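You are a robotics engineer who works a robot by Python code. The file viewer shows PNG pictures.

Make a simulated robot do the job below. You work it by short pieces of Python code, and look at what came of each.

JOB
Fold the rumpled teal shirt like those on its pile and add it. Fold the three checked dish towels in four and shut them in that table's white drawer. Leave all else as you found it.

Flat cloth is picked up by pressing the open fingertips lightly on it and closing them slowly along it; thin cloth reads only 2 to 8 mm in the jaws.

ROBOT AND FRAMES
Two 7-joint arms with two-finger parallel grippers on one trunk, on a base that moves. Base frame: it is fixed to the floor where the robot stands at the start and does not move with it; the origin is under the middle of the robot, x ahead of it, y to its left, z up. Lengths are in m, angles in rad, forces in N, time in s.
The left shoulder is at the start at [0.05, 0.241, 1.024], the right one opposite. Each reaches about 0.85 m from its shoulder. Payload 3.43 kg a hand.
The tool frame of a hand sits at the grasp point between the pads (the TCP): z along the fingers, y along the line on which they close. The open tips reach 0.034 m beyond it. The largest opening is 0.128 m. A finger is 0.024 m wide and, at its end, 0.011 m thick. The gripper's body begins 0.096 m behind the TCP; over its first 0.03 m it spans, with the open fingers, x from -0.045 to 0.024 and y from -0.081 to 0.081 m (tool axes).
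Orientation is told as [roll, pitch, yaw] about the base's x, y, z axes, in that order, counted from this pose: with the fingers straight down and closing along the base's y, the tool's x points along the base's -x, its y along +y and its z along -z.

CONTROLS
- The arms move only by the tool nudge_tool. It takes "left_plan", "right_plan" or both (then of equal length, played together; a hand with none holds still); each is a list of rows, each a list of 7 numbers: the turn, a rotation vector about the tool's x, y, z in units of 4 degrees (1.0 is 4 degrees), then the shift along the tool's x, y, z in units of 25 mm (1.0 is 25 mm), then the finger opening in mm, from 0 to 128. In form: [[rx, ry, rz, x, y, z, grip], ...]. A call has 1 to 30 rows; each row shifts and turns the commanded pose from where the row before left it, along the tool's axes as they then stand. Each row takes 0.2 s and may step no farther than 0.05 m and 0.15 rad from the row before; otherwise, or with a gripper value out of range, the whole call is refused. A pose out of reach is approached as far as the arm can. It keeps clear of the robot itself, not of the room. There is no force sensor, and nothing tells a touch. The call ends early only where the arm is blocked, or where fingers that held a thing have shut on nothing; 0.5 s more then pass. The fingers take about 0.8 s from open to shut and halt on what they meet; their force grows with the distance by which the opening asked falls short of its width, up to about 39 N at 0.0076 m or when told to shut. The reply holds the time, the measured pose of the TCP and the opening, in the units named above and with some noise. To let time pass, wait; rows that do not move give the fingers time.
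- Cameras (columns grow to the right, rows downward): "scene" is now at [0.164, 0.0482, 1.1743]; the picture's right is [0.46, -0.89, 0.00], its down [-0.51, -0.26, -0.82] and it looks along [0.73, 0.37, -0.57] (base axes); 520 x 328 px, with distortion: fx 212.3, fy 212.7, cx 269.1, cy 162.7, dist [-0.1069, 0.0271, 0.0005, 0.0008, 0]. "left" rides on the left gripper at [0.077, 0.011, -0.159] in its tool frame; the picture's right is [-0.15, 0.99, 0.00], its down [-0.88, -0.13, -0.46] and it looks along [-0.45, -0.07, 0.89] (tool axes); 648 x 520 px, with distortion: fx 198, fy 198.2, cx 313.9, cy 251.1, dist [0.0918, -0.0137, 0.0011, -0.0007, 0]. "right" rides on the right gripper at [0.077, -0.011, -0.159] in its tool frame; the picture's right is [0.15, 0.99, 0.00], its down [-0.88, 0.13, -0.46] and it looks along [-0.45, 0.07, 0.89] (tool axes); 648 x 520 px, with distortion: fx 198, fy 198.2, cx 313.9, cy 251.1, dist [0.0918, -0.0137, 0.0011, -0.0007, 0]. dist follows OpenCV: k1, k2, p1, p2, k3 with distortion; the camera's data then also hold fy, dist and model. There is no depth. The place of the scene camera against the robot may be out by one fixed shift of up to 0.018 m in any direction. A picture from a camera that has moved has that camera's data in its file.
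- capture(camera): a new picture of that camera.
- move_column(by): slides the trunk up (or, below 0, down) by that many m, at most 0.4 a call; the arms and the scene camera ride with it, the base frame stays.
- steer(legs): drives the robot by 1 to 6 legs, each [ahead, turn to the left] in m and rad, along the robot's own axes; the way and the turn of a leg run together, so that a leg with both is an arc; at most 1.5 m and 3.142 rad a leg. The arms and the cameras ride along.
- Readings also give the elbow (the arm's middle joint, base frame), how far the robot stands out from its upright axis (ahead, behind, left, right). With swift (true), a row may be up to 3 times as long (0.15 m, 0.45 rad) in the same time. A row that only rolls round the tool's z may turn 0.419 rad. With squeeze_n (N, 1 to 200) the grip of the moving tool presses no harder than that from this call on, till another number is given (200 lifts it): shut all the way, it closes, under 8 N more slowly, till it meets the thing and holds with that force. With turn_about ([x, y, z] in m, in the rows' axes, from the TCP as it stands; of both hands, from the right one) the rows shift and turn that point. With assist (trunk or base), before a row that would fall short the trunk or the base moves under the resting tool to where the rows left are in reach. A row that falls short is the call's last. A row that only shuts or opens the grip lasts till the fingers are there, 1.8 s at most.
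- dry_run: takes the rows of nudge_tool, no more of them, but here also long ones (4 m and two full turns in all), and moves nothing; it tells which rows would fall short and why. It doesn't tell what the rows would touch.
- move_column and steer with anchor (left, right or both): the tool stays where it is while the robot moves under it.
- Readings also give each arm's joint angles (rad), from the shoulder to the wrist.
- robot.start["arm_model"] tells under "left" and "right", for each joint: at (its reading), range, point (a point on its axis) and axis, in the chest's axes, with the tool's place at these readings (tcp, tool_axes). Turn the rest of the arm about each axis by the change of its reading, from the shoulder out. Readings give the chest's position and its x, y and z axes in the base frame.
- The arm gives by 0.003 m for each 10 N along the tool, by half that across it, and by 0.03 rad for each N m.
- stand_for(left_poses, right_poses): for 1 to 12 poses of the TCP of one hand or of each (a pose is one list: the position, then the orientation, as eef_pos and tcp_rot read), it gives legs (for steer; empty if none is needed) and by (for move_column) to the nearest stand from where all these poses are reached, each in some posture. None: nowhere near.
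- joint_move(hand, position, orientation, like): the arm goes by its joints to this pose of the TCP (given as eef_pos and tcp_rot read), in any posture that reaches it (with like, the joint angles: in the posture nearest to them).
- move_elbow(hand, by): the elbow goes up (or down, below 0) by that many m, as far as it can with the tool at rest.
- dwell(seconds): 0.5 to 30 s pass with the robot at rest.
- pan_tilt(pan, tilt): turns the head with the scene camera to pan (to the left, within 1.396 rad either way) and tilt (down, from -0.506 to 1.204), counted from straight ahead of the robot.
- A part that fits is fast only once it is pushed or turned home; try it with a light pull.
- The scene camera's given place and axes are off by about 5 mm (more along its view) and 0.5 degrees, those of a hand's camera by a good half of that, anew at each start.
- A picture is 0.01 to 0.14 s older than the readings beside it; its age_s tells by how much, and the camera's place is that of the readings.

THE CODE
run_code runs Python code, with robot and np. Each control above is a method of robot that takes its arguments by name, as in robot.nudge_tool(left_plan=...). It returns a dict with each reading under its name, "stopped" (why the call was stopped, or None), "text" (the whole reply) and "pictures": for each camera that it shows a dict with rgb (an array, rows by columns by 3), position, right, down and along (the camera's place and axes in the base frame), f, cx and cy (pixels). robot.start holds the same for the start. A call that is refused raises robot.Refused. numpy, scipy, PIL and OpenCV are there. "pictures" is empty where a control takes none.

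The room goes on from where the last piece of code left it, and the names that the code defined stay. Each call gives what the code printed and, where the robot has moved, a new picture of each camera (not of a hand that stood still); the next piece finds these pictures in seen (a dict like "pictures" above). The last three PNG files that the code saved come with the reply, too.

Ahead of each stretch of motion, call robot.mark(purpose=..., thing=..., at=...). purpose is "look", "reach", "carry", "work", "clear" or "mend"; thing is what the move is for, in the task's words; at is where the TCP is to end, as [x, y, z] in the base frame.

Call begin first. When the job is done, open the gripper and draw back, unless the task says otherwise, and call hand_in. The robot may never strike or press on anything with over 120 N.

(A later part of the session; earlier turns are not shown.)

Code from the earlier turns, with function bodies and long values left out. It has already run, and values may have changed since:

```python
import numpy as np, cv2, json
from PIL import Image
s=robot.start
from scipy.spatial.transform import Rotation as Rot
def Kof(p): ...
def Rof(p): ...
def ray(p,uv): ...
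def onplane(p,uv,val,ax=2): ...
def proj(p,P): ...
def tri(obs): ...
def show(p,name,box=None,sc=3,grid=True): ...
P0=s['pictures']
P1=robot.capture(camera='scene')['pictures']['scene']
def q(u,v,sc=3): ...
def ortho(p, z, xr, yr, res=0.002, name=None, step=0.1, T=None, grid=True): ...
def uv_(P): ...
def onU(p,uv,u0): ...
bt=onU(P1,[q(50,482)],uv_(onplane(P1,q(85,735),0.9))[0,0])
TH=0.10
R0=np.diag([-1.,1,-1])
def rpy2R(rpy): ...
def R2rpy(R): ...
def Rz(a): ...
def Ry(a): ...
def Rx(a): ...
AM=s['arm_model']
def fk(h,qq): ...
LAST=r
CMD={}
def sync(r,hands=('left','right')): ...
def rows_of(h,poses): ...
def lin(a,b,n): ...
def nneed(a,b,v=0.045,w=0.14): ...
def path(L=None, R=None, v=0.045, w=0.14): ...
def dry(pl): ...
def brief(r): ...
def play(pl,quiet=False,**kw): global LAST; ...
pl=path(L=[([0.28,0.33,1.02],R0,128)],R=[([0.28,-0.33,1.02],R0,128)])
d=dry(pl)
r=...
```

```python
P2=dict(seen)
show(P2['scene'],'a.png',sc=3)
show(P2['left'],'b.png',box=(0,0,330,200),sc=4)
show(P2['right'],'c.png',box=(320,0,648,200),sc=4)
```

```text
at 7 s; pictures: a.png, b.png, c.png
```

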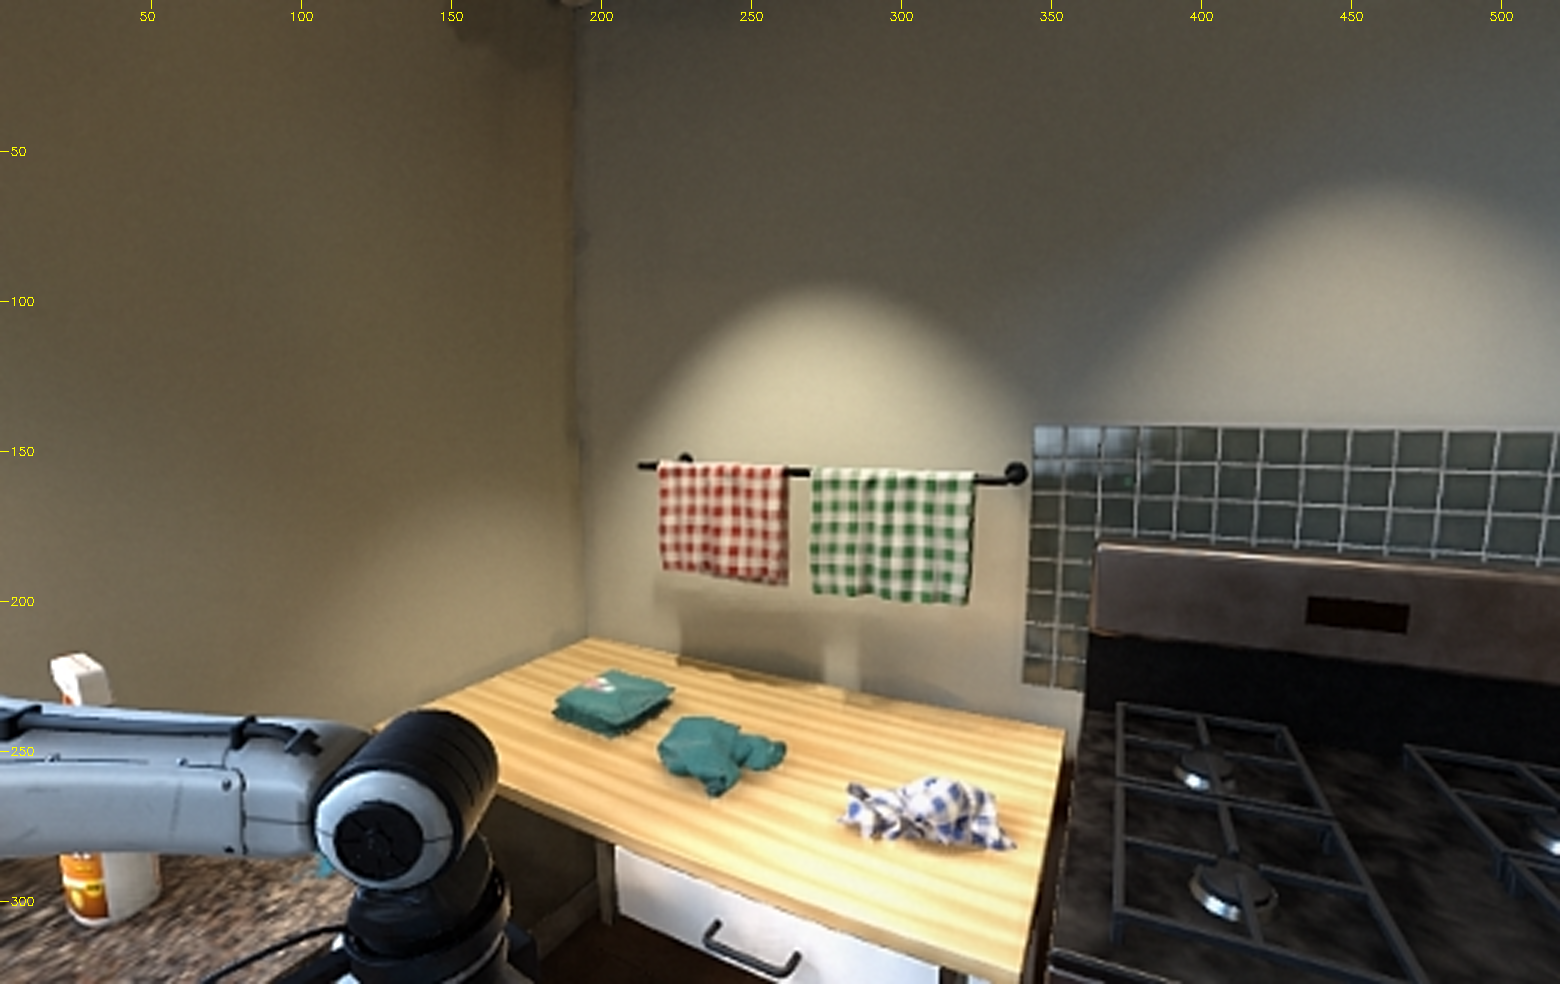

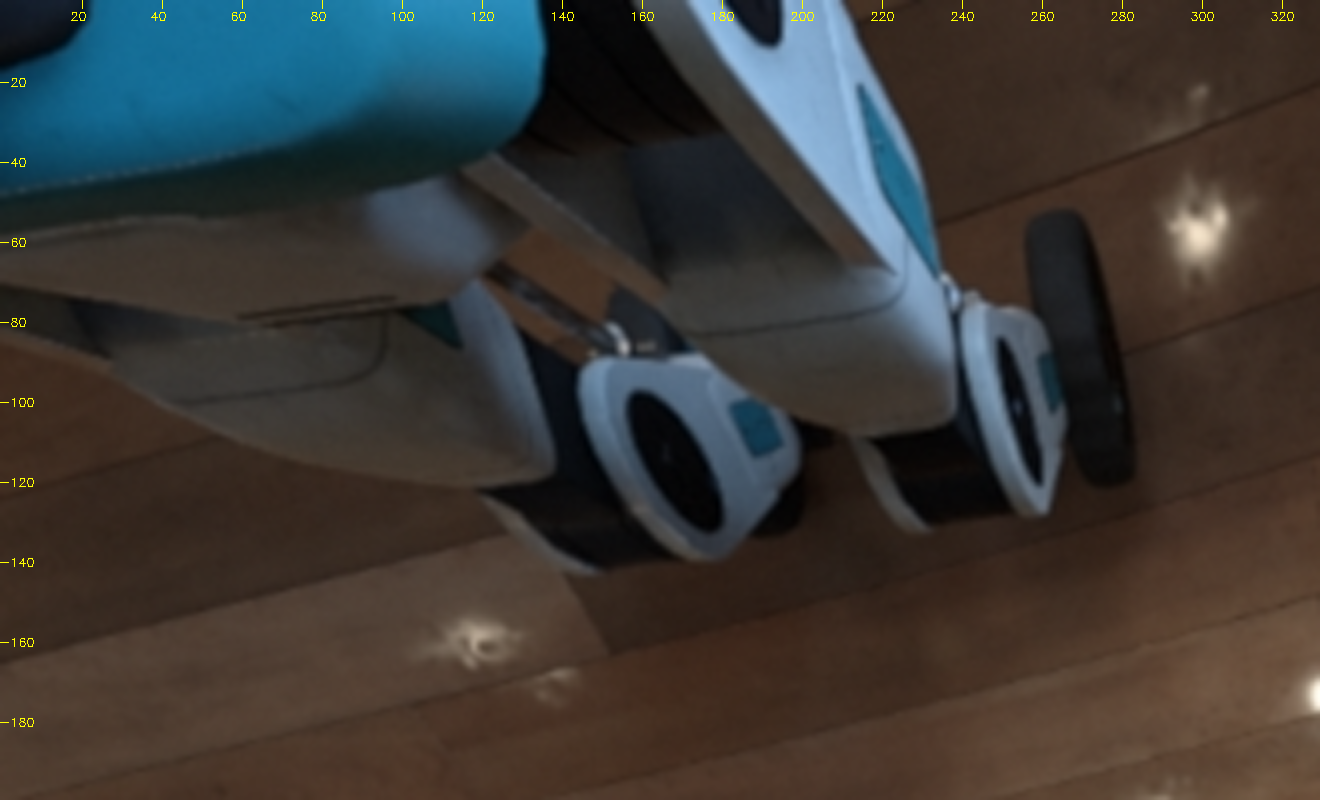

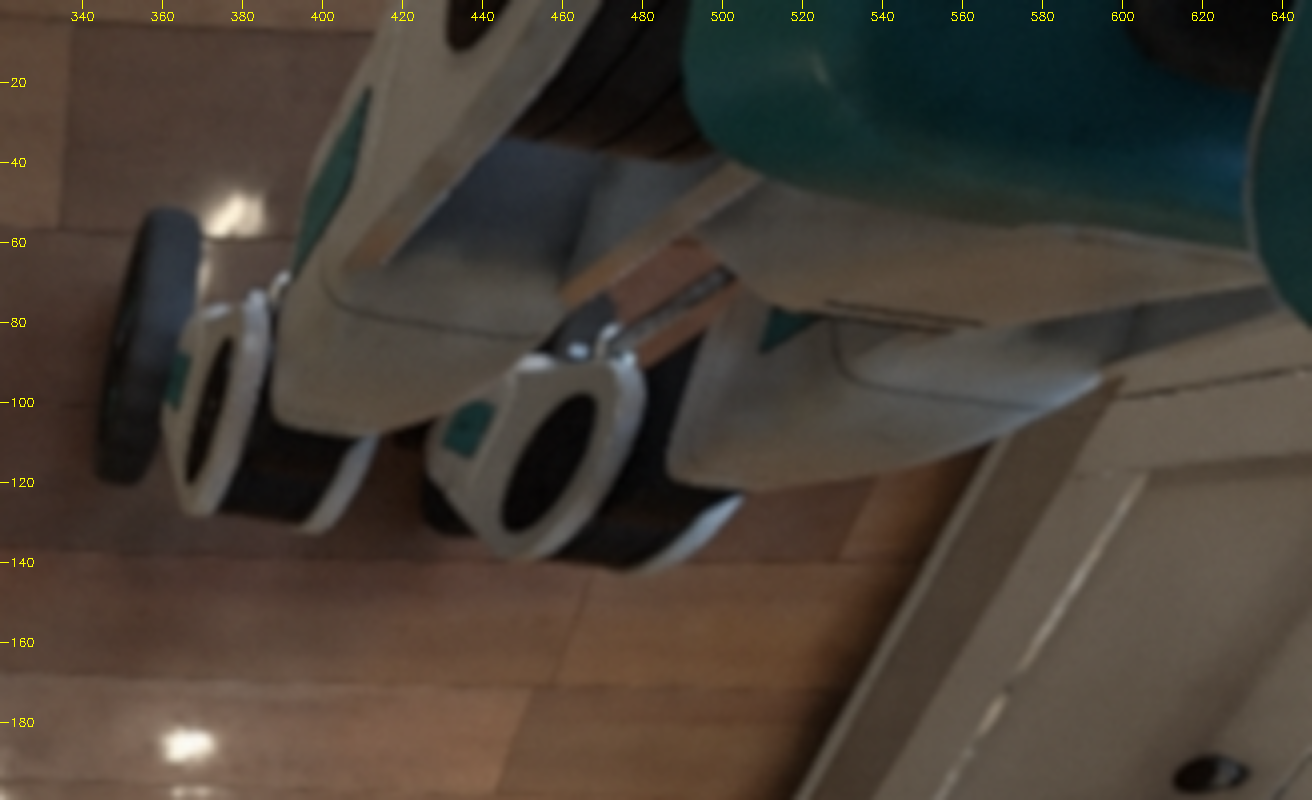

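```python
S2=P2['scene']
print('knee L',tri([(P2['left'],(243,131)),(P2['right'],(478,142))]))
print('knee R',tri([(P2['right'],(385,131)),(P2['left'],(160,142))]))
print('belly',tri([(P2['left'],(79,77)),(P2['right'],(545,78))]))
print('wheel',onplane(P2['left'],[(279,120),(267,52)],0.13))
X,e=tri([(P1,q(80,755)),(S2,q(97,927))]);print('bottle base',uv_(X),e)
X,e=tri([(P1,q(50,481)),(S2,q(75,658))]);print('bottle top',uv_(X),e)
print(uv_(onU(S2,[q(75,655)],0.37)),uv_(onplane(S2,[q(97,927),q(160,895)],0.895)))
for n,a,b in [('rail end',q(636,379),q(638,466)),('rosette',q(1018,371),q(1016,473)),('table BL',q(587,569),q(590,637)),('green BL',q(812,495),q(811,594)),('green BR',q(971,496),q(967,604)),('red BL',q(660,482),q(663,570)),('blue tip',q(850,662),q(852,785))]:
    X,e=tri([(P1,a),(S2,b)]);print(n,uv_(X),e)
print(uv_(onplane(S2,[q(590,637),q(1065,731),q(1020,975),q(500,785),q(380,725)],0.83)))
```

```text
knee L (array([0.1313, 0.1395, 0.4741]), [array([-0.3, -0.9]), array([-0.5,  0.9])])
knee R (array([ 0.1305, -0.1297,  0.4429]), [array([-0., -0.]), array([0., 0.])])
belly (array([ 0.0687, -0.0021,  0.7556]), [array([0.3, 0.4]), array([ 0.3, -0.3])])
wheel [[ 0.0817  0.2073  0.13  ]
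 [-0.1218  0.2119  0.13  ]]
bottle base [[0.3445 0.9618 0.9002]] [array([-0.9,  0.2]), array([ 1. , -0.4])]
bottle top [[0.3598 1.0048 1.1807]] [array([ 0.3, -0. ]), array([-0.3,  0.1])]
[[0.37   1.0522 1.1721]] [[0.3444 0.9715 0.895 ]
 [0.391  0.9719 0.895 ]]
rail end [[1.2583 0.9821 1.3306]] [array([ 0., -0.]), array([-0.,  0.])]
rosette [[1.4049 0.2043 1.3312]] [array([ 0.1, -0. ]), array([-0.1,  0. ])]
table BL [[1.4051 1.2979 0.8474]] [array([-0.1,  0. ]), array([0.1, 0. ])]
green BL [[1.2415 0.5514 1.0997]] [array([-0.2, -0. ]), array([0.2, 0. ])]
green BR [[1.2624 0.2597 1.11  ]] [array([-0.1, -0. ]), array([0.1, 0. ])]
red BL [[1.237  0.9032 1.1108]] [array([ 0.1, -0. ]), array([-0.1,  0. ])]
blue tip [[0.9765 0.3622 0.8983]] [array([ 0.6, -0. ]), array([-0.5,  0. ])]
[[1.4421 1.3363 0.83  ]
 [1.4268 0.0913 0.83  ]
 [0.8046 0.0919 0.83  ]
 [0.8096 0.9198 0.83  ]
 [0.8314 1.3144 0.83  ]]
at 7 s; pictures: none, as the robot has not moved
```

```python
from scipy.optimize import fsolve, least_squares
def xy_(u,v,z=0.): 
    c,s_=np.cos(TH),np.sin(TH);return np.array([c*u-s_*v,s_*u+c*v,z])
def arc(ps,a,t):
    x,y,h=ps
    ch=a*np.sinc(t/2/np.pi)
    return np.array([x+ch*np.cos(h+t/2),y+ch*np.sin(h+t/2),h+t])
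ps=np.array(LAST['robot x, y, heading']);tg=xy_(0.55,0.44);hg=TH+0.33
f=lambda z:arc(arc(ps,0.15,z[0]),z[1],hg-ps[2]-z[0])[:2]-tg[:2]
z=fsolve(f,[1.2,0.6]);legs=[[0.15,float(z[0])],[float(z[1]),float(hg-ps[2]-z[0])]];print(legs)
mn=[]
for k in np.linspace(0,1,11):
    pp=arc(arc(ps,*legs[0]),legs[1][0]*k,legs[1][1]*k)
    W=lambda a,b:uv_(np.array([pp[0],pp[1],0])+Rz(pp[2])@[a,b,0])[0,:2]
    print(np.round(W(0,0),2),'hand',np.round(W(0.28,0.43),2),'elbow',np.round(W(0.07,0.543),2),'wheel',np.round(W(0.1,0.23),2),'knee R',np.round(W(0.135,-0.19),2))
```

```text
[[0.15, 1.2098412245536292], [0.577203016074831, -0.7778412245536291]]
[0.13 0.07] hand [-0.13  0.51] elbow [-0.33  0.37] wheel [-0.03  0.26] knee R [0.36 0.11]
[0.15 0.12] hand [-0.07  0.58] elbow [-0.28  0.46] wheel [0.01 0.32] knee R [0.39 0.14]
[0.19 0.17] hand [-0.    0.65] elbow [-0.22  0.54] wheel [0.06 0.38] knee R [0.42 0.17]
[0.22 0.21] hand [0.07 0.7 ] elbow [-0.15  0.62] wheel [0.11 0.44] knee R [0.45 0.2 ]
[0.26 0.26] hand [0.15 0.76] elbow [-0.08  0.69] wheel [0.17 0.49] knee R [0.49 0.22]
[0.3 0.3] hand [0.23 0.8 ] elbow [-0.    0.75] wheel [0.23 0.54] knee R [0.53 0.24]
[0.35 0.33] hand [0.31 0.84] elbow [0.08 0.81] wheel [0.29 0.58] knee R [0.57 0.26]
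[0.39 0.37] hand [0.4  0.88] elbow [0.16 0.86] wheel [0.36 0.61] knee R [0.61 0.28]
[0.44 0.39] hand [0.49 0.91] elbow [0.25 0.91] wheel [0.43 0.64] knee R [0.65 0.29]
[0.5  0.42] hand [0.58 0.92] elbow [0.35 0.95] wheel [0.5  0.67] knee R [0.7 0.3]
[0.55 0.44] hand [0.68 0.94] elbow [0.44 0.98] wheel [0.57 0.69] knee R [0.74 0.3 ]
at 7 s; pictures: none, as the robot has not moved
```

```python
tg=xy_(0.55,0.43)
z=fsolve(f,[1.2,0.6]);legs=[[0.15,float(z[0])],[float(z[1]),float(hg-ps[2]-z[0])]];print(legs)
robot.mark(purpose='reach',thing='rumpled teal shirt',at=list(map(float,tg+Rz(hg)@[0.28,0.33,1.02])))
r=robot.steer(legs=legs);sync(r);brief(r)
r=robot.pan_tilt(pan=0.25,tilt=0.85);LAST=r
def cap(c='scene'): return robot.capture(camera=c)['pictures'][c]
def avg(c='scene',n=4):
    ps_=[cap(c) for _ in range(n)];p=dict(ps_[-1]);p['rgb']=np.mean([x['rgb'] for x in ps_],0).round().astype(np.uint8);return p
S3=avg();show(S3,'a.png')
```

```text
[[0.15, 1.188350036657844], [0.5697209406341166, -0.7563500366578441]]
t 13.4 stopped None base [0.5033, 0.4815, 0.436] chest z 1.2142 out [0.33, 0.28, 0.61, 0.61]
  left [0.6148 0.8972 1.0205] [0.002 0.    0.431] gap 0.1279 err mm [0. 0. 0.] 0.000 q [0.014, 1.794, 0.08, 2.435, 1.787, -1.463, 0.853] el [0.3341, 1.001, 1.285]
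  right [0.8945 0.2997 1.0201] [0.002 0.    0.438] gap 0.1279 err mm [0. 0. 0.] 0.000 q [1.892, 1.543, -1.712, 2.431, -1.428, 1.679, -2.246] el [0.805, 0.014, 1.221]
at 15 s; pictures: scene, right, left, a.png
```

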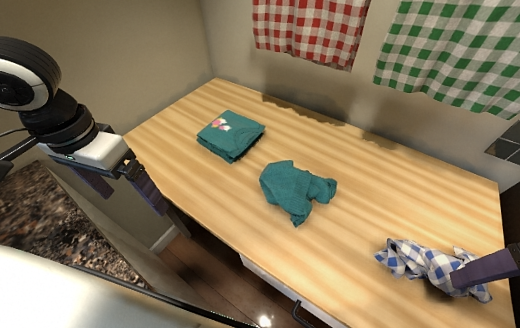

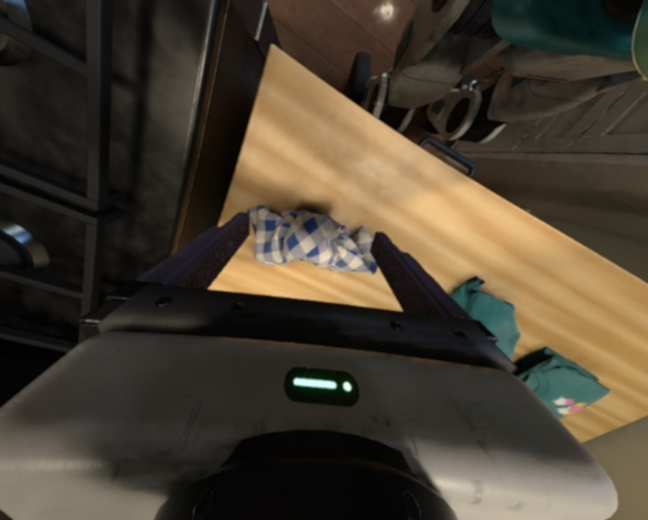

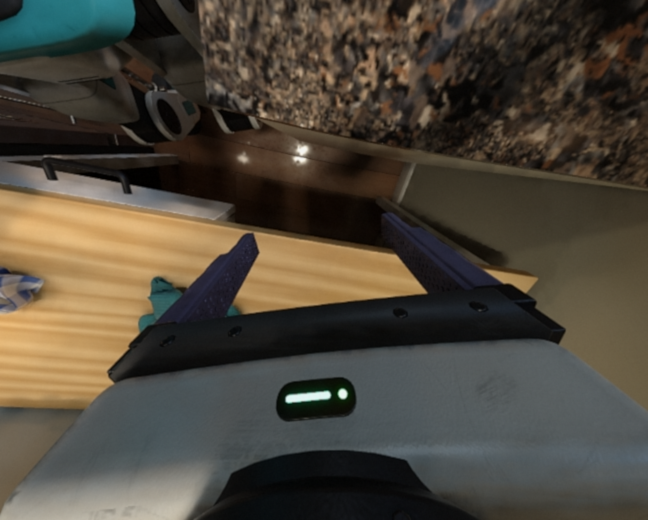

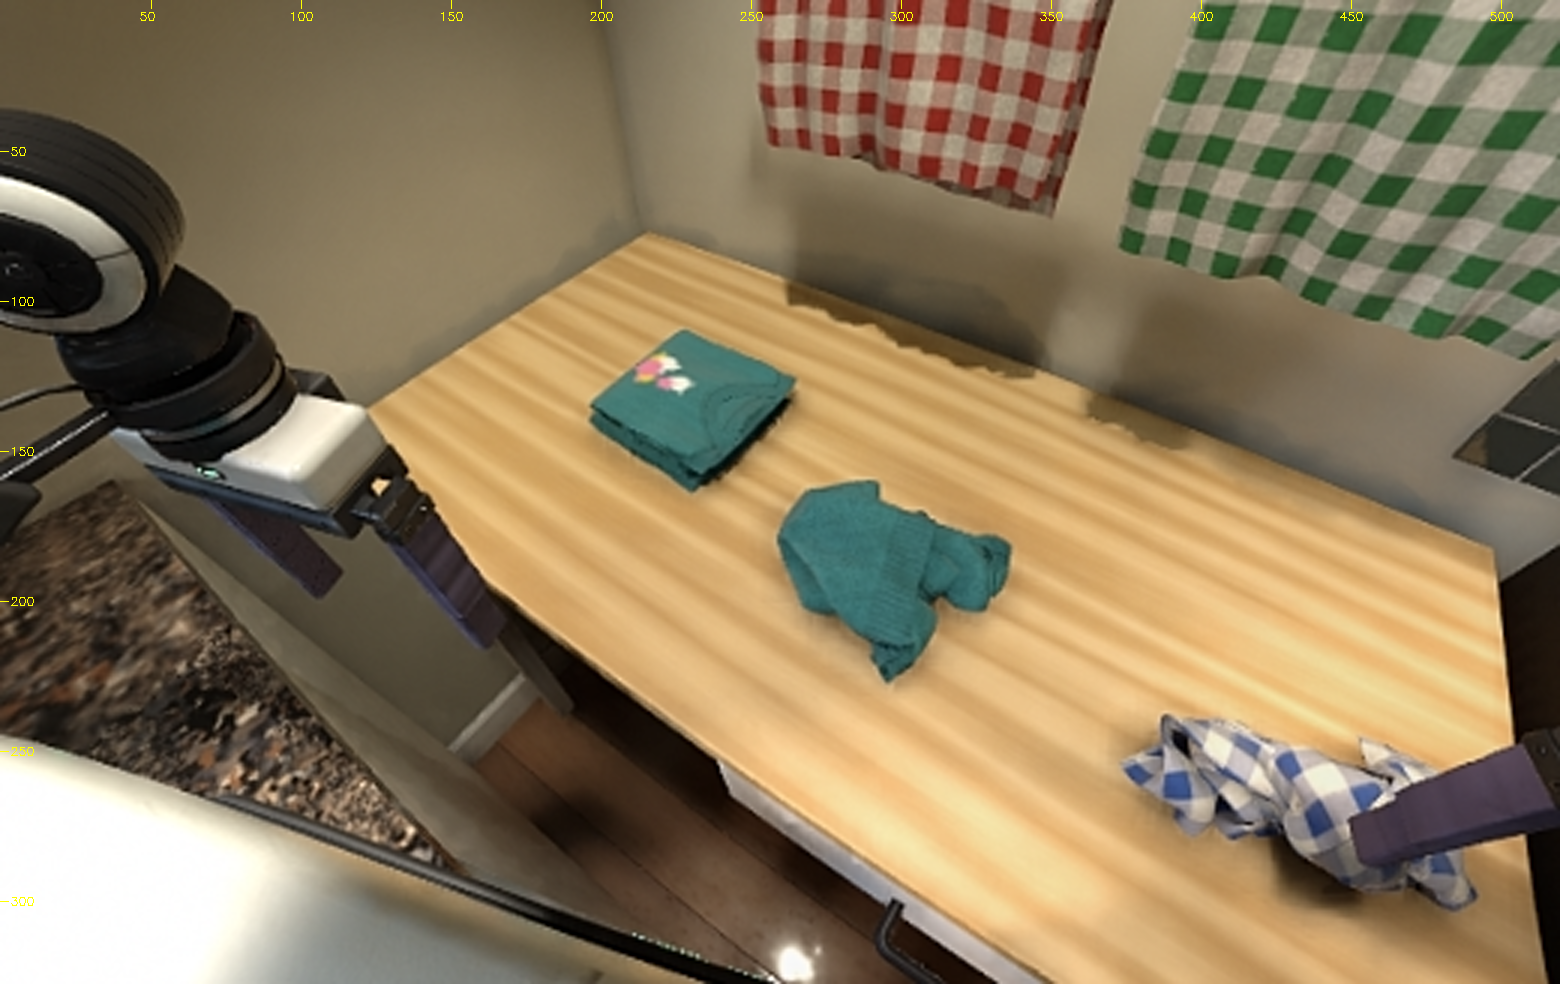

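```python
L3=avg('left');R3=avg('right')
show(S3,'a.png',box=(185,95,345,235),sc=8)
show(R3,'b.png',box=(430,260,648,460),sc=6)
show(L3,'c.png',box=(0,130,300,420),sc=4)
for n,ob in dict(FL=[(S3,q(369,408)),(L3,(538,277))],BL=[(S3,q(648,233)),(R3,(581,443)),(S2,q(590,637))],FR=[(R3,(271,44)),(S2,q(1020,975))],BR=[(S3,q(1493,549)),(S2,q(1065,731))],tip=[(S3,q(889,682)),(R3,(477,277)),(L3,(157,277))],btip=[(S3,q(1122,767)),(R3,(374,273)),(L3,(44,281))]).items():
    X,e=tri(ob);print(n,uv_(X),e)
```

```text
FL [[0.9776 1.8604 0.4365]] [array([-0.4,  4.6]), array([4. , 7.1])]
BL [[1.1525 1.0425 0.9555]] [array([-1.2, 12.1]), array([15.7, 31.2]), array([-0.1,  1.4])]
FR [[0.7847 0.0857 0.8508]] [array([4.3, 1.8]), array([ 1.5, -0.1])]
BR [[1.3917 0.0916 0.8418]] [array([ 1.5, -0.9]), array([-0.4,  0.7])]
tip [[0.9085 0.5636 0.843 ]] [array([1.3, 3.1]), array([1.8, 2. ]), array([2.6, 1.3])]
btip [[0.9631 0.3737 0.8436]] [array([ 5.3, -3. ]), array([  5.8, -12.3]), array([5.7, 7.7])]
at 15 s; pictures: a.png, b.png, c.png
```

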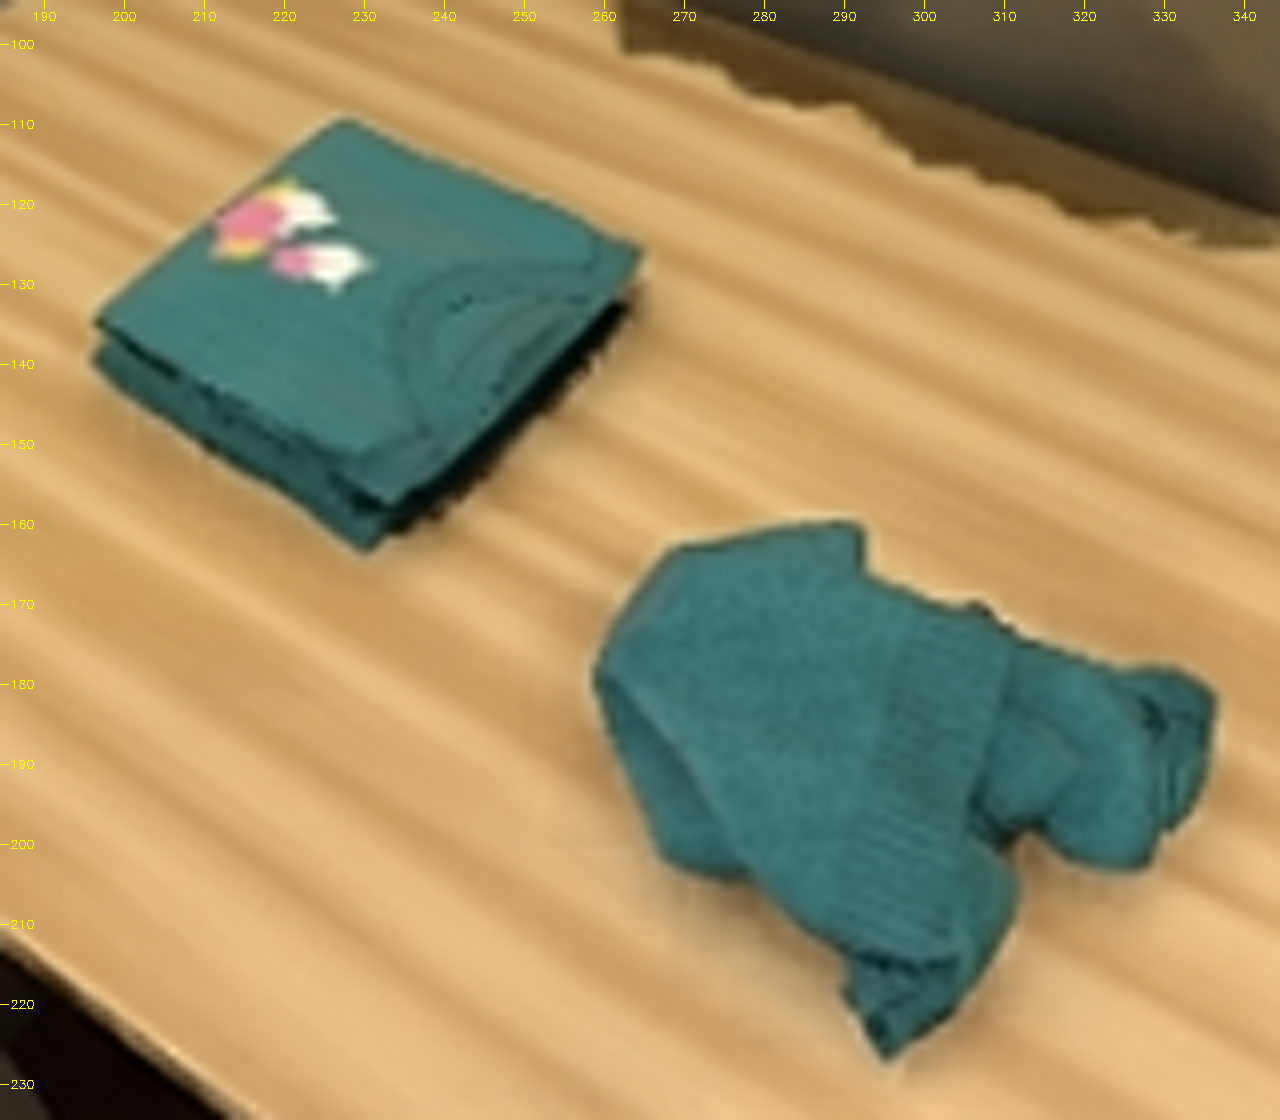

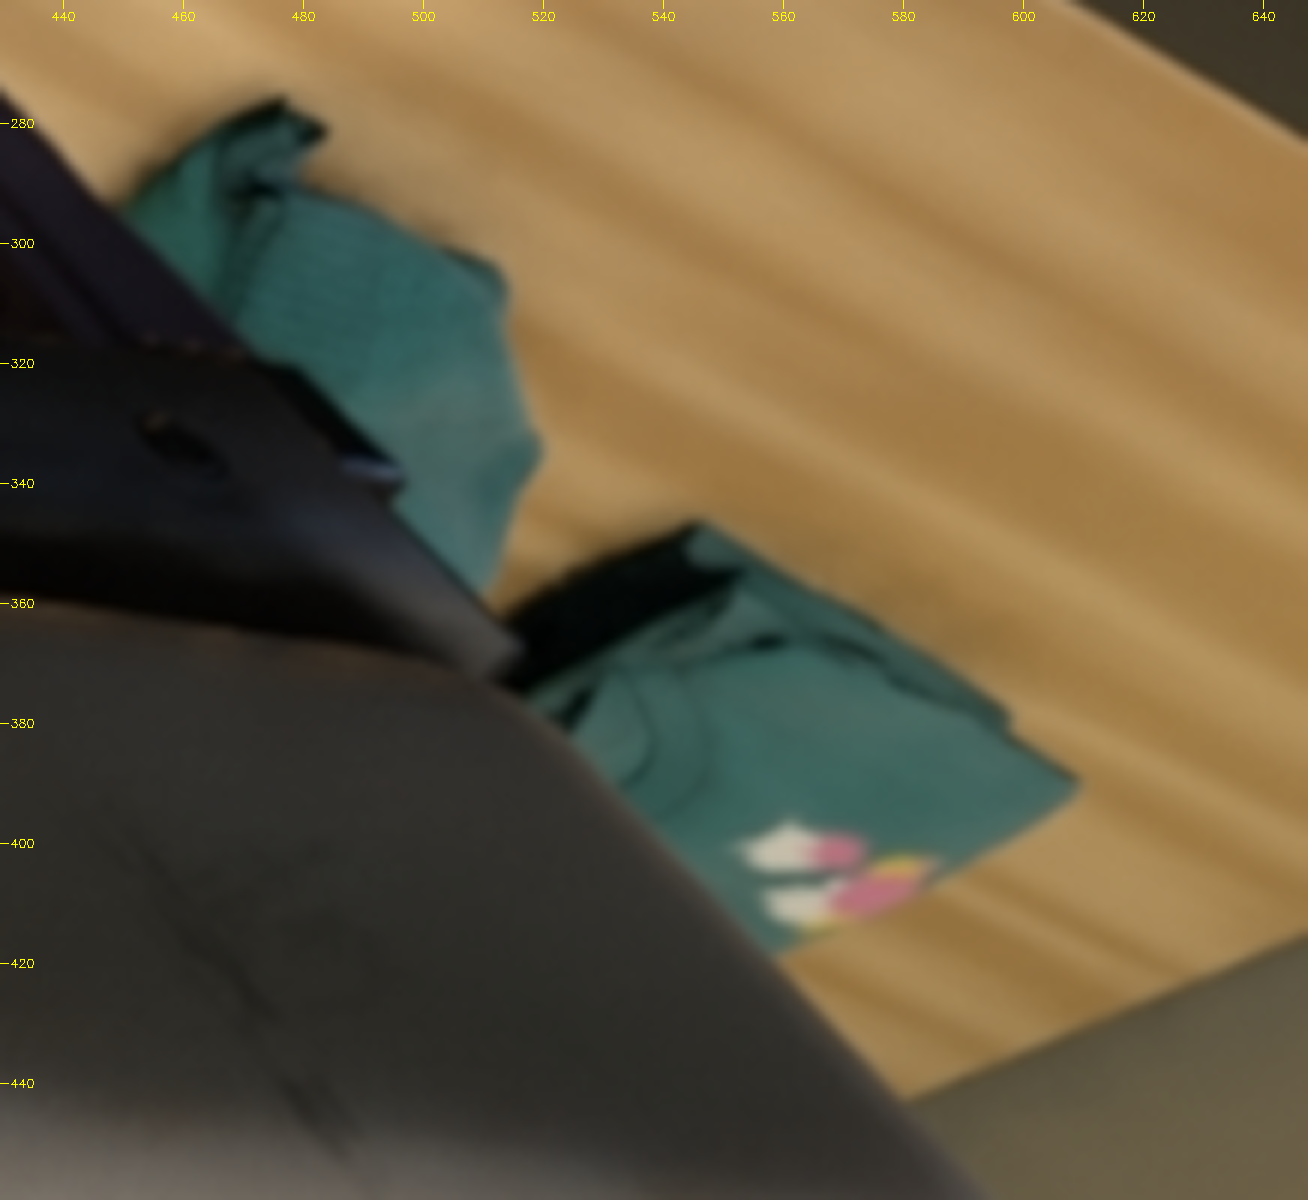

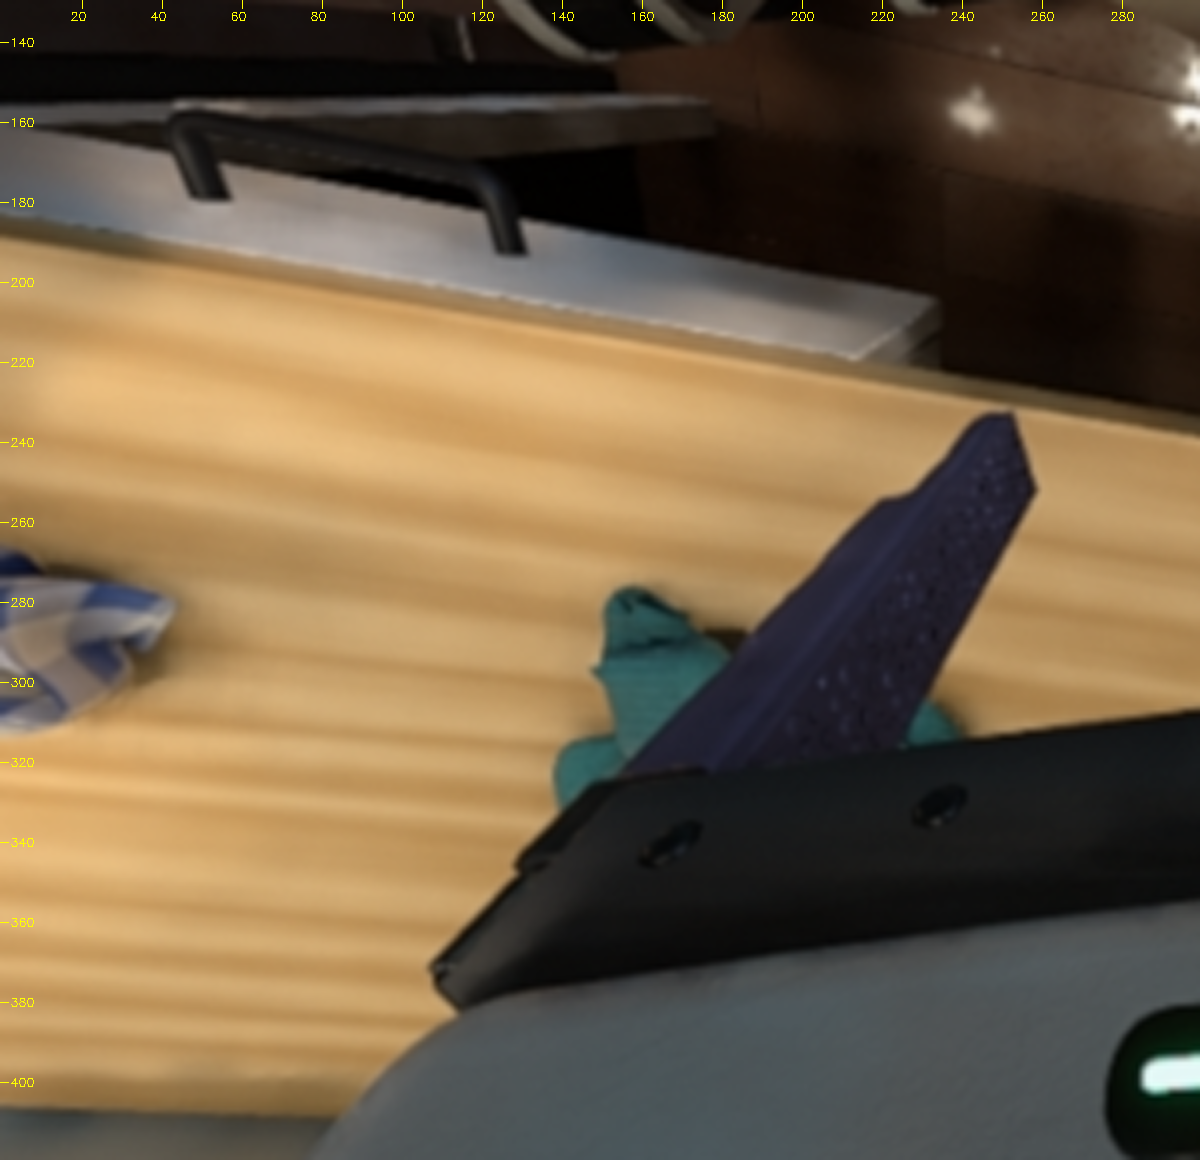

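```python
T=(0,0,TH)
for zt in (0.84,):
    ims=[ortho(p,zt,(0.7,1.45),(0.0,1.4),res=0.00125,T=T) for p in (S3,R3,L3)]
    for i,n in zip(ims,'abc'): Image.fromarray(i).save(n+'.png')
for n,ob in dict(p1=[(S3,(196,134.5)),(R3,(609,390))],p0=[(S3,(230,163.5)),(R3,(546,346.5))],print1=[(S3,(221,127)),(R3,(569,401))],print2=[(S3,(216,122)),(R3,(575,408))],hem=[(S3,(304,214.5)),(R3,(468,291)),(L3,(148.5,296.5))],hl=[(S3,(258.5,179)),(R3,(520,335))],handleL=[(S3,(296,315)),(R3,(473,171)),(L3,(121,174))],handleR=[(R3,(423,142)),(L3,(45,160))]).items():
    X,e=tri(ob);print(n,uv_(X),e)
```

```text
p1 [[0.9954 1.0006 0.8731]] [array([-0.5,  1.2]), array([0.2, 2.1])]
p0 [[0.9821 0.8458 0.8349]] [array([-0.6,  1.6]), array([-0.1,  2.4])]
print1 [[1.0592 0.9429 0.8853]] [array([-0.6,  1.6]), array([0.3, 2.8])]
print2 [[1.0695 0.9754 0.8861]] [array([-0.5,  1.5]), array([0.3, 2.7])]
hem [[0.9393 0.5583 0.8611]] [array([2. , 3.8]), array([2.6, 4. ]), array([3.5, 0. ])]
hl [[0.9726 0.7263 0.858 ]] [array([-0.3,  0.7]), array([-0.1,  1. ])]
handleL [[0.7523 0.468  0.7498]] [array([0.2, 5. ]), array([0.5, 1.9]), array([2.9, 3.8])]
handleR [[0.7513 0.3464 0.7481]] [array([ 0.7, -1.7]), array([1.3, 1.6])]
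at 15 s; pictures: a.png, b.png, c.png
```

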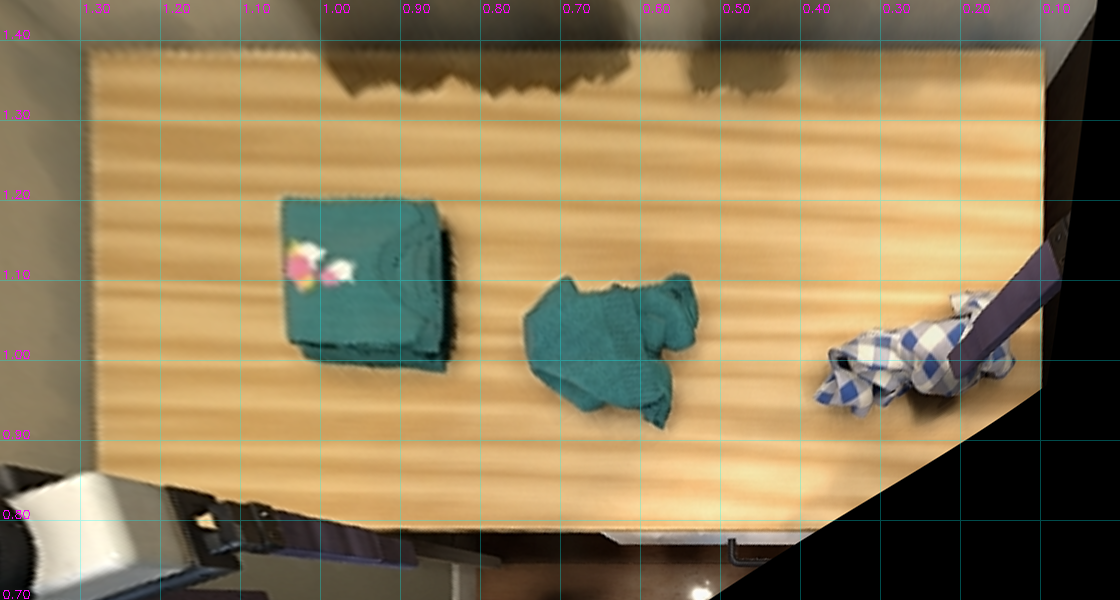

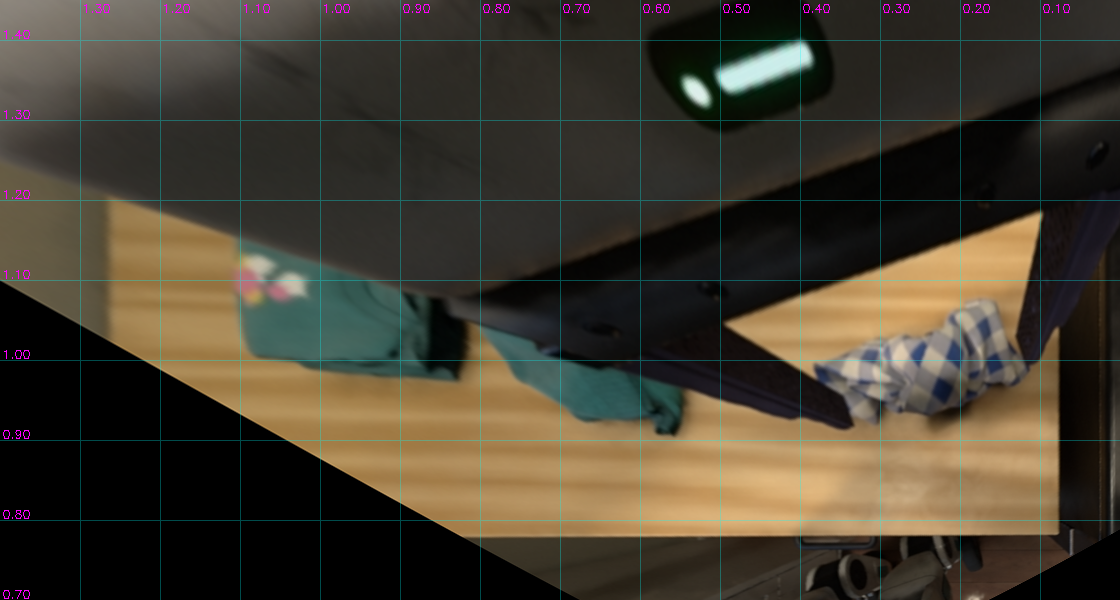

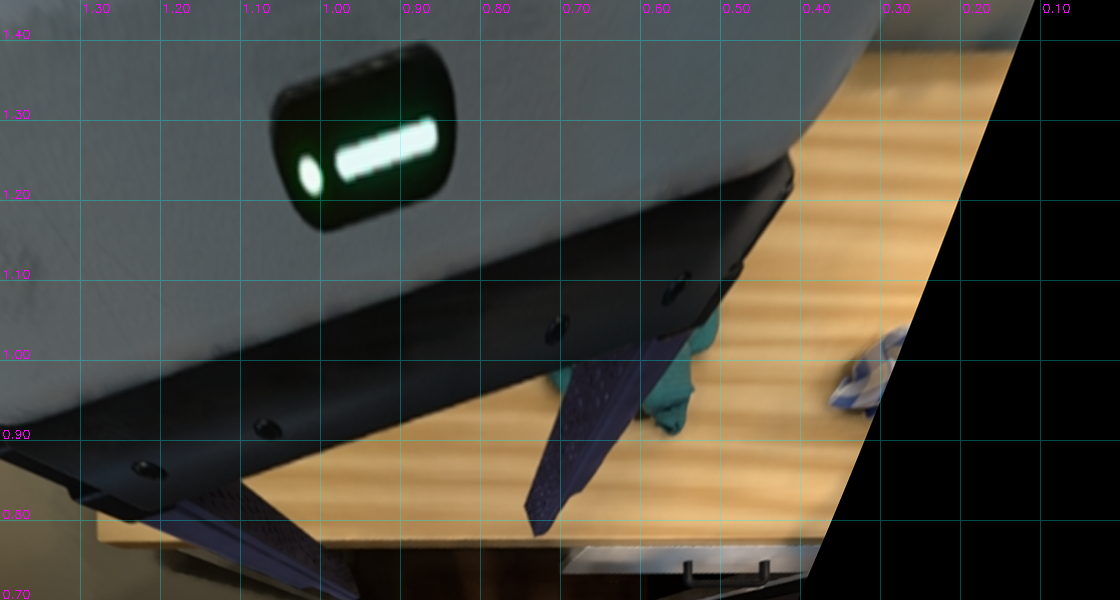

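```python
ZT=0.84
def ori(yaw=0,pitch=0,roll=0):
    # room-relative; pitch>0 : fingers lean away (toward the hand's ahead); roll>0 : fingers lean to its left
    return Rz(TH+yaw)@Ry(-pitch)@Rx(roll)@R0
def W(u,v,z,yaw=0,pitch=0,g=0,roll=0): return (xy_(u,v,z),ori(yaw,pitch,roll),g)
def where():
    for h in ('left','right'): print(h,'uvz',uv_(np.array(LAST[h+'_eef_pos']))[0],'elbow',uv_(np.array(LAST[h+'_elbow']))[0])
pl=path(L=[W(0.85,0.68,1.01,0.1,0,128),W(0.96,0.60,0.97,0,0,128)])
d=dry(pl)
if 'every row' in d['text']:
    robot.mark(purpose='reach',thing='rumpled teal shirt',at=list(map(float,pl['left'][-1][0])))
    r=play(pl);where()
    L4=avg('left');show(L4,'a.png',box=(180,150,480,340),sc=5)
    S4=avg();show(S4,'b.png')
```

```text
DRY 9 left hand would fall short: row 6, 7, 8, 9 (row 6: joint 1, 2 at its end (1 is at the shoulder); short by 0.008 m and 0.0 rad; another posture of the arm reaches the last pose; with assist the robot looks for a place from which the rows are in reach)
at 15 s; pictures: scene
```

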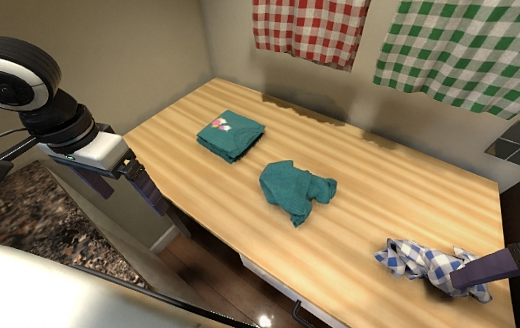

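```python
def chest(r=None):
    r=r or LAST
    return np.array(r['chest position']),np.array(r['chest axes']).T
def fkw(h,qq,ch=None):
    c,C=ch or chest();p,R,pts,axs=fk(h,qq)
    return c+C@p,C@R,c+pts@C.T,axs@C.T
LO=np.array(AM['left']['range'])[:,0];HI=np.array(AM['left']['range'])[:,1]
def ik(h,p,R,q0,ch=None,elz=None,wq=0.003):
    q0=np.array(q0,float)
    def f(qq):
        P,RR,pts,_=fkw(h,qq,ch)
        e=[(P-p),0.25*Rot.from_matrix(RR.T@R).as_rotvec(),wq*(qq-q0)]
        if elz is not None: e.append([0.1*(pts[3][2]-elz)])
        return np.concatenate(e)
    o=least_squares(f,np.clip(q0,LO+.021,HI-.021),bounds=(LO+.02,HI-.02))
    return o.x,np.linalg.norm(o.fun[:6])
def jpath(h,qa,qb,n=9):
    for k in np.linspace(0,1,n):
        P,RR,pts,_=fkw(h,np.array(qa)*(1-k)+np.array(qb)*k);print('   tcp',uv_(P)[0].round(2),'wrist',uv_(pts[5])[0].round(2),'elbow',uv_(pts[3])[0].round(2))
tL=W(0.96,0.60,0.97)
for q0 in ([1.7,0.6,1.6,1.5,1.6,-1.6,0.5],[1.7,0.6,-1.6,1.5,1.6,-1.6,0.5]):
    qq,e=ik('left',tL[0],tL[1],q0,elz=1.26);print(qq,e)
    if e<0.003: jpath('left',LAST['left_joint angles'],qq)
tR=W(1.08,0.55,0.97)
for q0 in ([1.7,0.3,-1.6,1.0,1.6,-1.6,0.5],[1.7,0.3,-1.6,1.0,-1.6,1.6,-2.5]):
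    qq,e=ik('right',tR[0],tR[1],q0,elz=1.24);print(qq,e)
    if e<0.003: jpath('right',LAST['right_joint angles'],qq)
```

```text
[ 1.2752 -0.3814  2.5456  0.0549  2.8423 -1.6275  0.1455] 0.3263645214093303
[ 1.7303  0.2744 -1.7942  1.6133  1.719  -1.3867  0.971 ] 3.096509255125461e-05
   tcp [0.7  0.83 1.02] wrist [0.7  0.83 1.26] elbow [0.43 0.96 1.28]
   tcp [0.73 0.82 1.01] wrist [0.71 0.87 1.24] elbow [0.43 0.97 1.23]
   tcp [0.77 0.8  0.99] wrist [0.74 0.88 1.21] elbow [0.45 0.97 1.17]
   tcp [0.81 0.76 0.98] wrist [0.78 0.87 1.19] elbow [0.5  0.97 1.13]
   tcp [0.85 0.71 0.98] wrist [0.83 0.84 1.17] elbow [0.56 0.96 1.11]
   tcp [0.88 0.66 0.98] wrist [0.88 0.79 1.18] elbow [0.63 0.95 1.12]
   tcp [0.91 0.62 0.97] wrist [0.92 0.72 1.18] elbow [0.69 0.92 1.15]
   tcp [0.93 0.59 0.97] wrist [0.94 0.66 1.2 ] elbow [0.74 0.88 1.2 ]
   tcp [0.96 0.6  0.97] wrist [0.96 0.6  1.21] elbow [0.78 0.83 1.26]
[ 1.6622  0.2315 -1.753   1.2049  1.7125 -1.4531  1.2937] 5.772623911097806e-05
   tcp [0.92 0.21 1.02] wrist [0.92 0.21 1.26] elbow [ 0.8  -0.07  1.22]
   tcp [0.9  0.34 1.05] wrist [0.96 0.23 1.26] elbow [ 0.85 -0.04  1.23]
   tcp [0.92 0.45 1.13] wrist [1.   0.27 1.26] elbow [ 0.88 -0.01  1.24]
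   tcp [1.   0.53 1.21] wrist [1.03 0.31 1.25] elbow [0.92 0.03 1.25]
   tcp [1.1  0.58 1.24] wrist [1.06 0.35 1.25] elbow [0.95 0.07 1.25]
   tcp [1.2  0.59 1.2 ] wrist [1.08 0.4  1.24] elbow [0.97 0.12 1.25]
   tcp [1.24 0.58 1.11] wrist [1.09 0.45 1.23] elbow [0.98 0.17 1.25]
   tcp [1.19 0.57 1.02] wrist [1.09 0.5  1.22] elbow [0.98 0.22 1.25]
   tcp [1.08 0.55 0.97] wrist [1.08 0.55 1.21] elbow [0.98 0.27 1.24]
[ 1.661   0.2317 -1.7511  1.2048 -1.4307  1.454  -1.8479] 4.7969469652093326e-05
   tcp [0.92 0.21 1.02] wrist [0.92 0.21 1.26] elbow [ 0.8  -0.07  1.22]
   tcp [0.96 0.23 1.02] wrist [0.96 0.23 1.26] elbow [ 0.85 -0.04  1.23]
   tcp [1.   0.26 1.02] wrist [1.   0.27 1.26] elbow [ 0.88 -0.01  1.24]
   tcp [1.03 0.3  1.02] wrist [1.03 0.31 1.25] elbow [0.92 0.03 1.25]
   tcp [1.05 0.34 1.01] wrist [1.06 0.35 1.25] elbow [0.95 0.07 1.25]
   tcp [1.07 0.39 1.  ] wrist [1.08 0.4  1.24] elbow [0.97 0.12 1.25]
   tcp [1.08 0.44 0.99] wrist [1.09 0.45 1.23] elbow [0.98 0.17 1.25]
   tcp [1.08 0.5  0.98] wrist [1.09 0.5  1.22] elbow [0.98 0.22 1.25]
   tcp [1.08 0.55 0.97] wrist [1.08 0.55 1.21] elbow [0.98 0.27 1.24]
at 15 s; pictures: none, as the robot has not moved
```

```python
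tL=W(0.96,0.60,0.97,0,0,128)
robot.mark(purpose='reach',thing='rumpled teal shirt',at=list(map(float,tL[0])))
r=robot.steer(legs=[[0.065,-0.2]]);LAST=r;sync(r);brief(r);where()
print('base',uv_(np.array(r['robot x, y, heading'])))
qq,e=ik('left',tL[0],tL[1],[1.7,0.4,-1.7,1.7,1.7,-1.4,1.0],elz=1.24);print(qq,e)
jpath('left',LAST['left_joint angles'],qq)
```

```text
t 16.4 stopped None base [0.5627, 0.4996, 0.237] chest z 1.2142 out [0.33, 0.28, 0.61, 0.61]
  left [0.756  0.8876 1.0205] [0.002 0.    0.23 ] gap 0.1279 err mm [0. 0. 0.] 0.000 q [0.012, 1.794, 0.082, 2.433, 1.787, -1.461, 0.852] el [0.501, 1.045, 1.285]
  right [0.9116 0.2461 1.0199] [0.002 0.    0.237] gap 0.1279 err mm [0. 0. 0.] 0.000 q [1.89, 1.543, -1.712, 2.431, -1.429, 1.679, -2.248] el [0.767, -0.016, 1.22]
left uvz [0.8408 0.8077 1.0205] elbow [0.6028 0.9898 1.285 ]
right uvz [0.9316 0.1539 1.0199] elbow [ 0.7616 -0.0925  1.22  ]
base [[0.6098 0.4409 0.237 ]]
[ 1.681   0.6068 -1.7186  2.0708  1.6096 -1.4533  1.3175] 3.6540482046931606e-05
   tcp [0.84 0.81 1.02] wrist [0.84 0.81 1.26] elbow [0.6  0.99 1.28]
   tcp [0.85 0.79 1.01] wrist [0.85 0.83 1.24] elbow [0.6  1.   1.24]
   tcp [0.87 0.77 0.99] wrist [0.86 0.83 1.22] elbow [0.61 1.   1.19]
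   tcp [0.89 0.73 0.99] wrist [0.88 0.82 1.21] elbow [0.64 0.99 1.16]
   tcp [0.91 0.69 0.98] wrist [0.91 0.79 1.2 ] elbow [0.69 0.98 1.14]
   tcp [0.92 0.65 0.98] wrist [0.93 0.74 1.2 ] elbow [0.74 0.97 1.14]
   tcp [0.93 0.61 0.98] wrist [0.95 0.69 1.2 ] elbow [0.79 0.95 1.16]
   tcp [0.94 0.6  0.97] wrist [0.96 0.64 1.2 ] elbow [0.83 0.92 1.19]
   tcp [0.96 0.6  0.97] wrist [0.96 0.6  1.21] elbow [0.87 0.88 1.24]
at 16 s; pictures: scene, right, left
```

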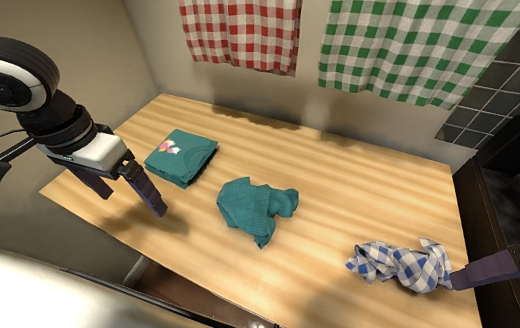

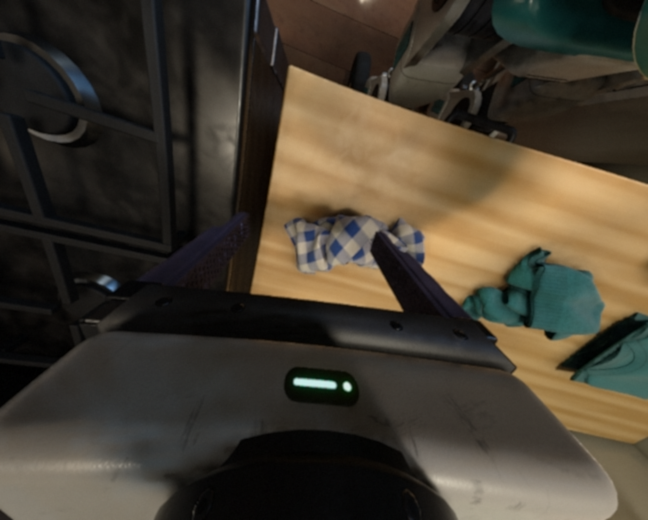

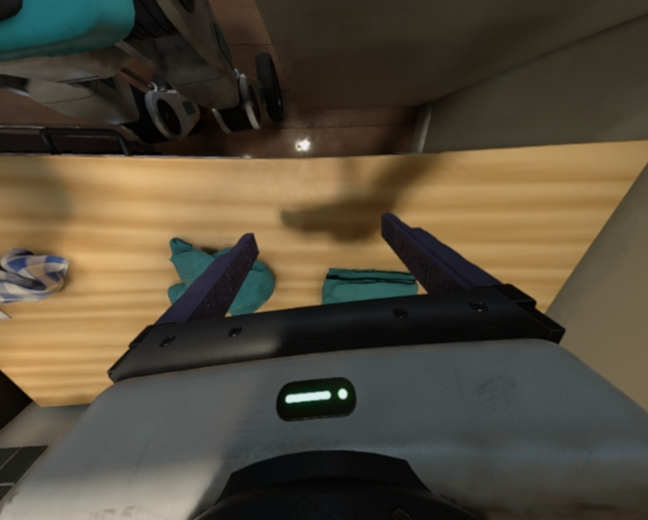

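```python
S5=avg(n=6);L5=avg('left');R5=avg('right');r5=dict(LAST)
def jm(h,t,like):
    global LAST
    r_=robot.joint_move(hand=h,position=[float(x) for x in t[0]],orientation=[float(x) for x in R2rpy(t[1])],like=[float(x) for x in like])
    LAST=r_;CMD[h]=(t[0],t[1],CMD[h][2]);brief(r_)
    if r_['stopped']: sync(r_,[h])
    return r_
r=jm('left',tL,qq);where()
L6=avg('left');show(L6,'a.png',box=(200,150,460,330),sc=5)
show(R5,'b.png',box=(440,230,648,400),sc=6)
show(L5,'c.png',box=(150,200,440,330),sc=5)
```

```text
t 20.1 stopped None base [0.5629, 0.4997, 0.237] chest z 1.2141 out [0.42, 0.28, 0.46, 0.61]
  left [0.8953 0.6927 0.9695] [ 0.    -0.002  0.103] gap 0.1279 err mm [-0.  -0.1 -0.5] 0.004 q [1.658, 0.609, -1.695, 2.07, 1.597, -1.471, 1.323] el [0.774, 0.966, 1.235]
  right [0.9113 0.2462 1.0199] [0.002 0.    0.237] gap 0.1279 err mm [-0.3  0.1  0. ] 0.000 q [1.892, 1.543, -1.714, 2.431, -1.429, 1.679, -2.248] el [0.767, -0.015, 1.22]
left uvz [0.96   0.5999 0.9695] elbow [0.8666 0.8839 1.235 ]
right uvz [0.9313 0.154  1.0199] elbow [ 0.7617 -0.0915  1.22  ]
at 20 s; pictures: scene, left, a.png, b.png, c.png
```

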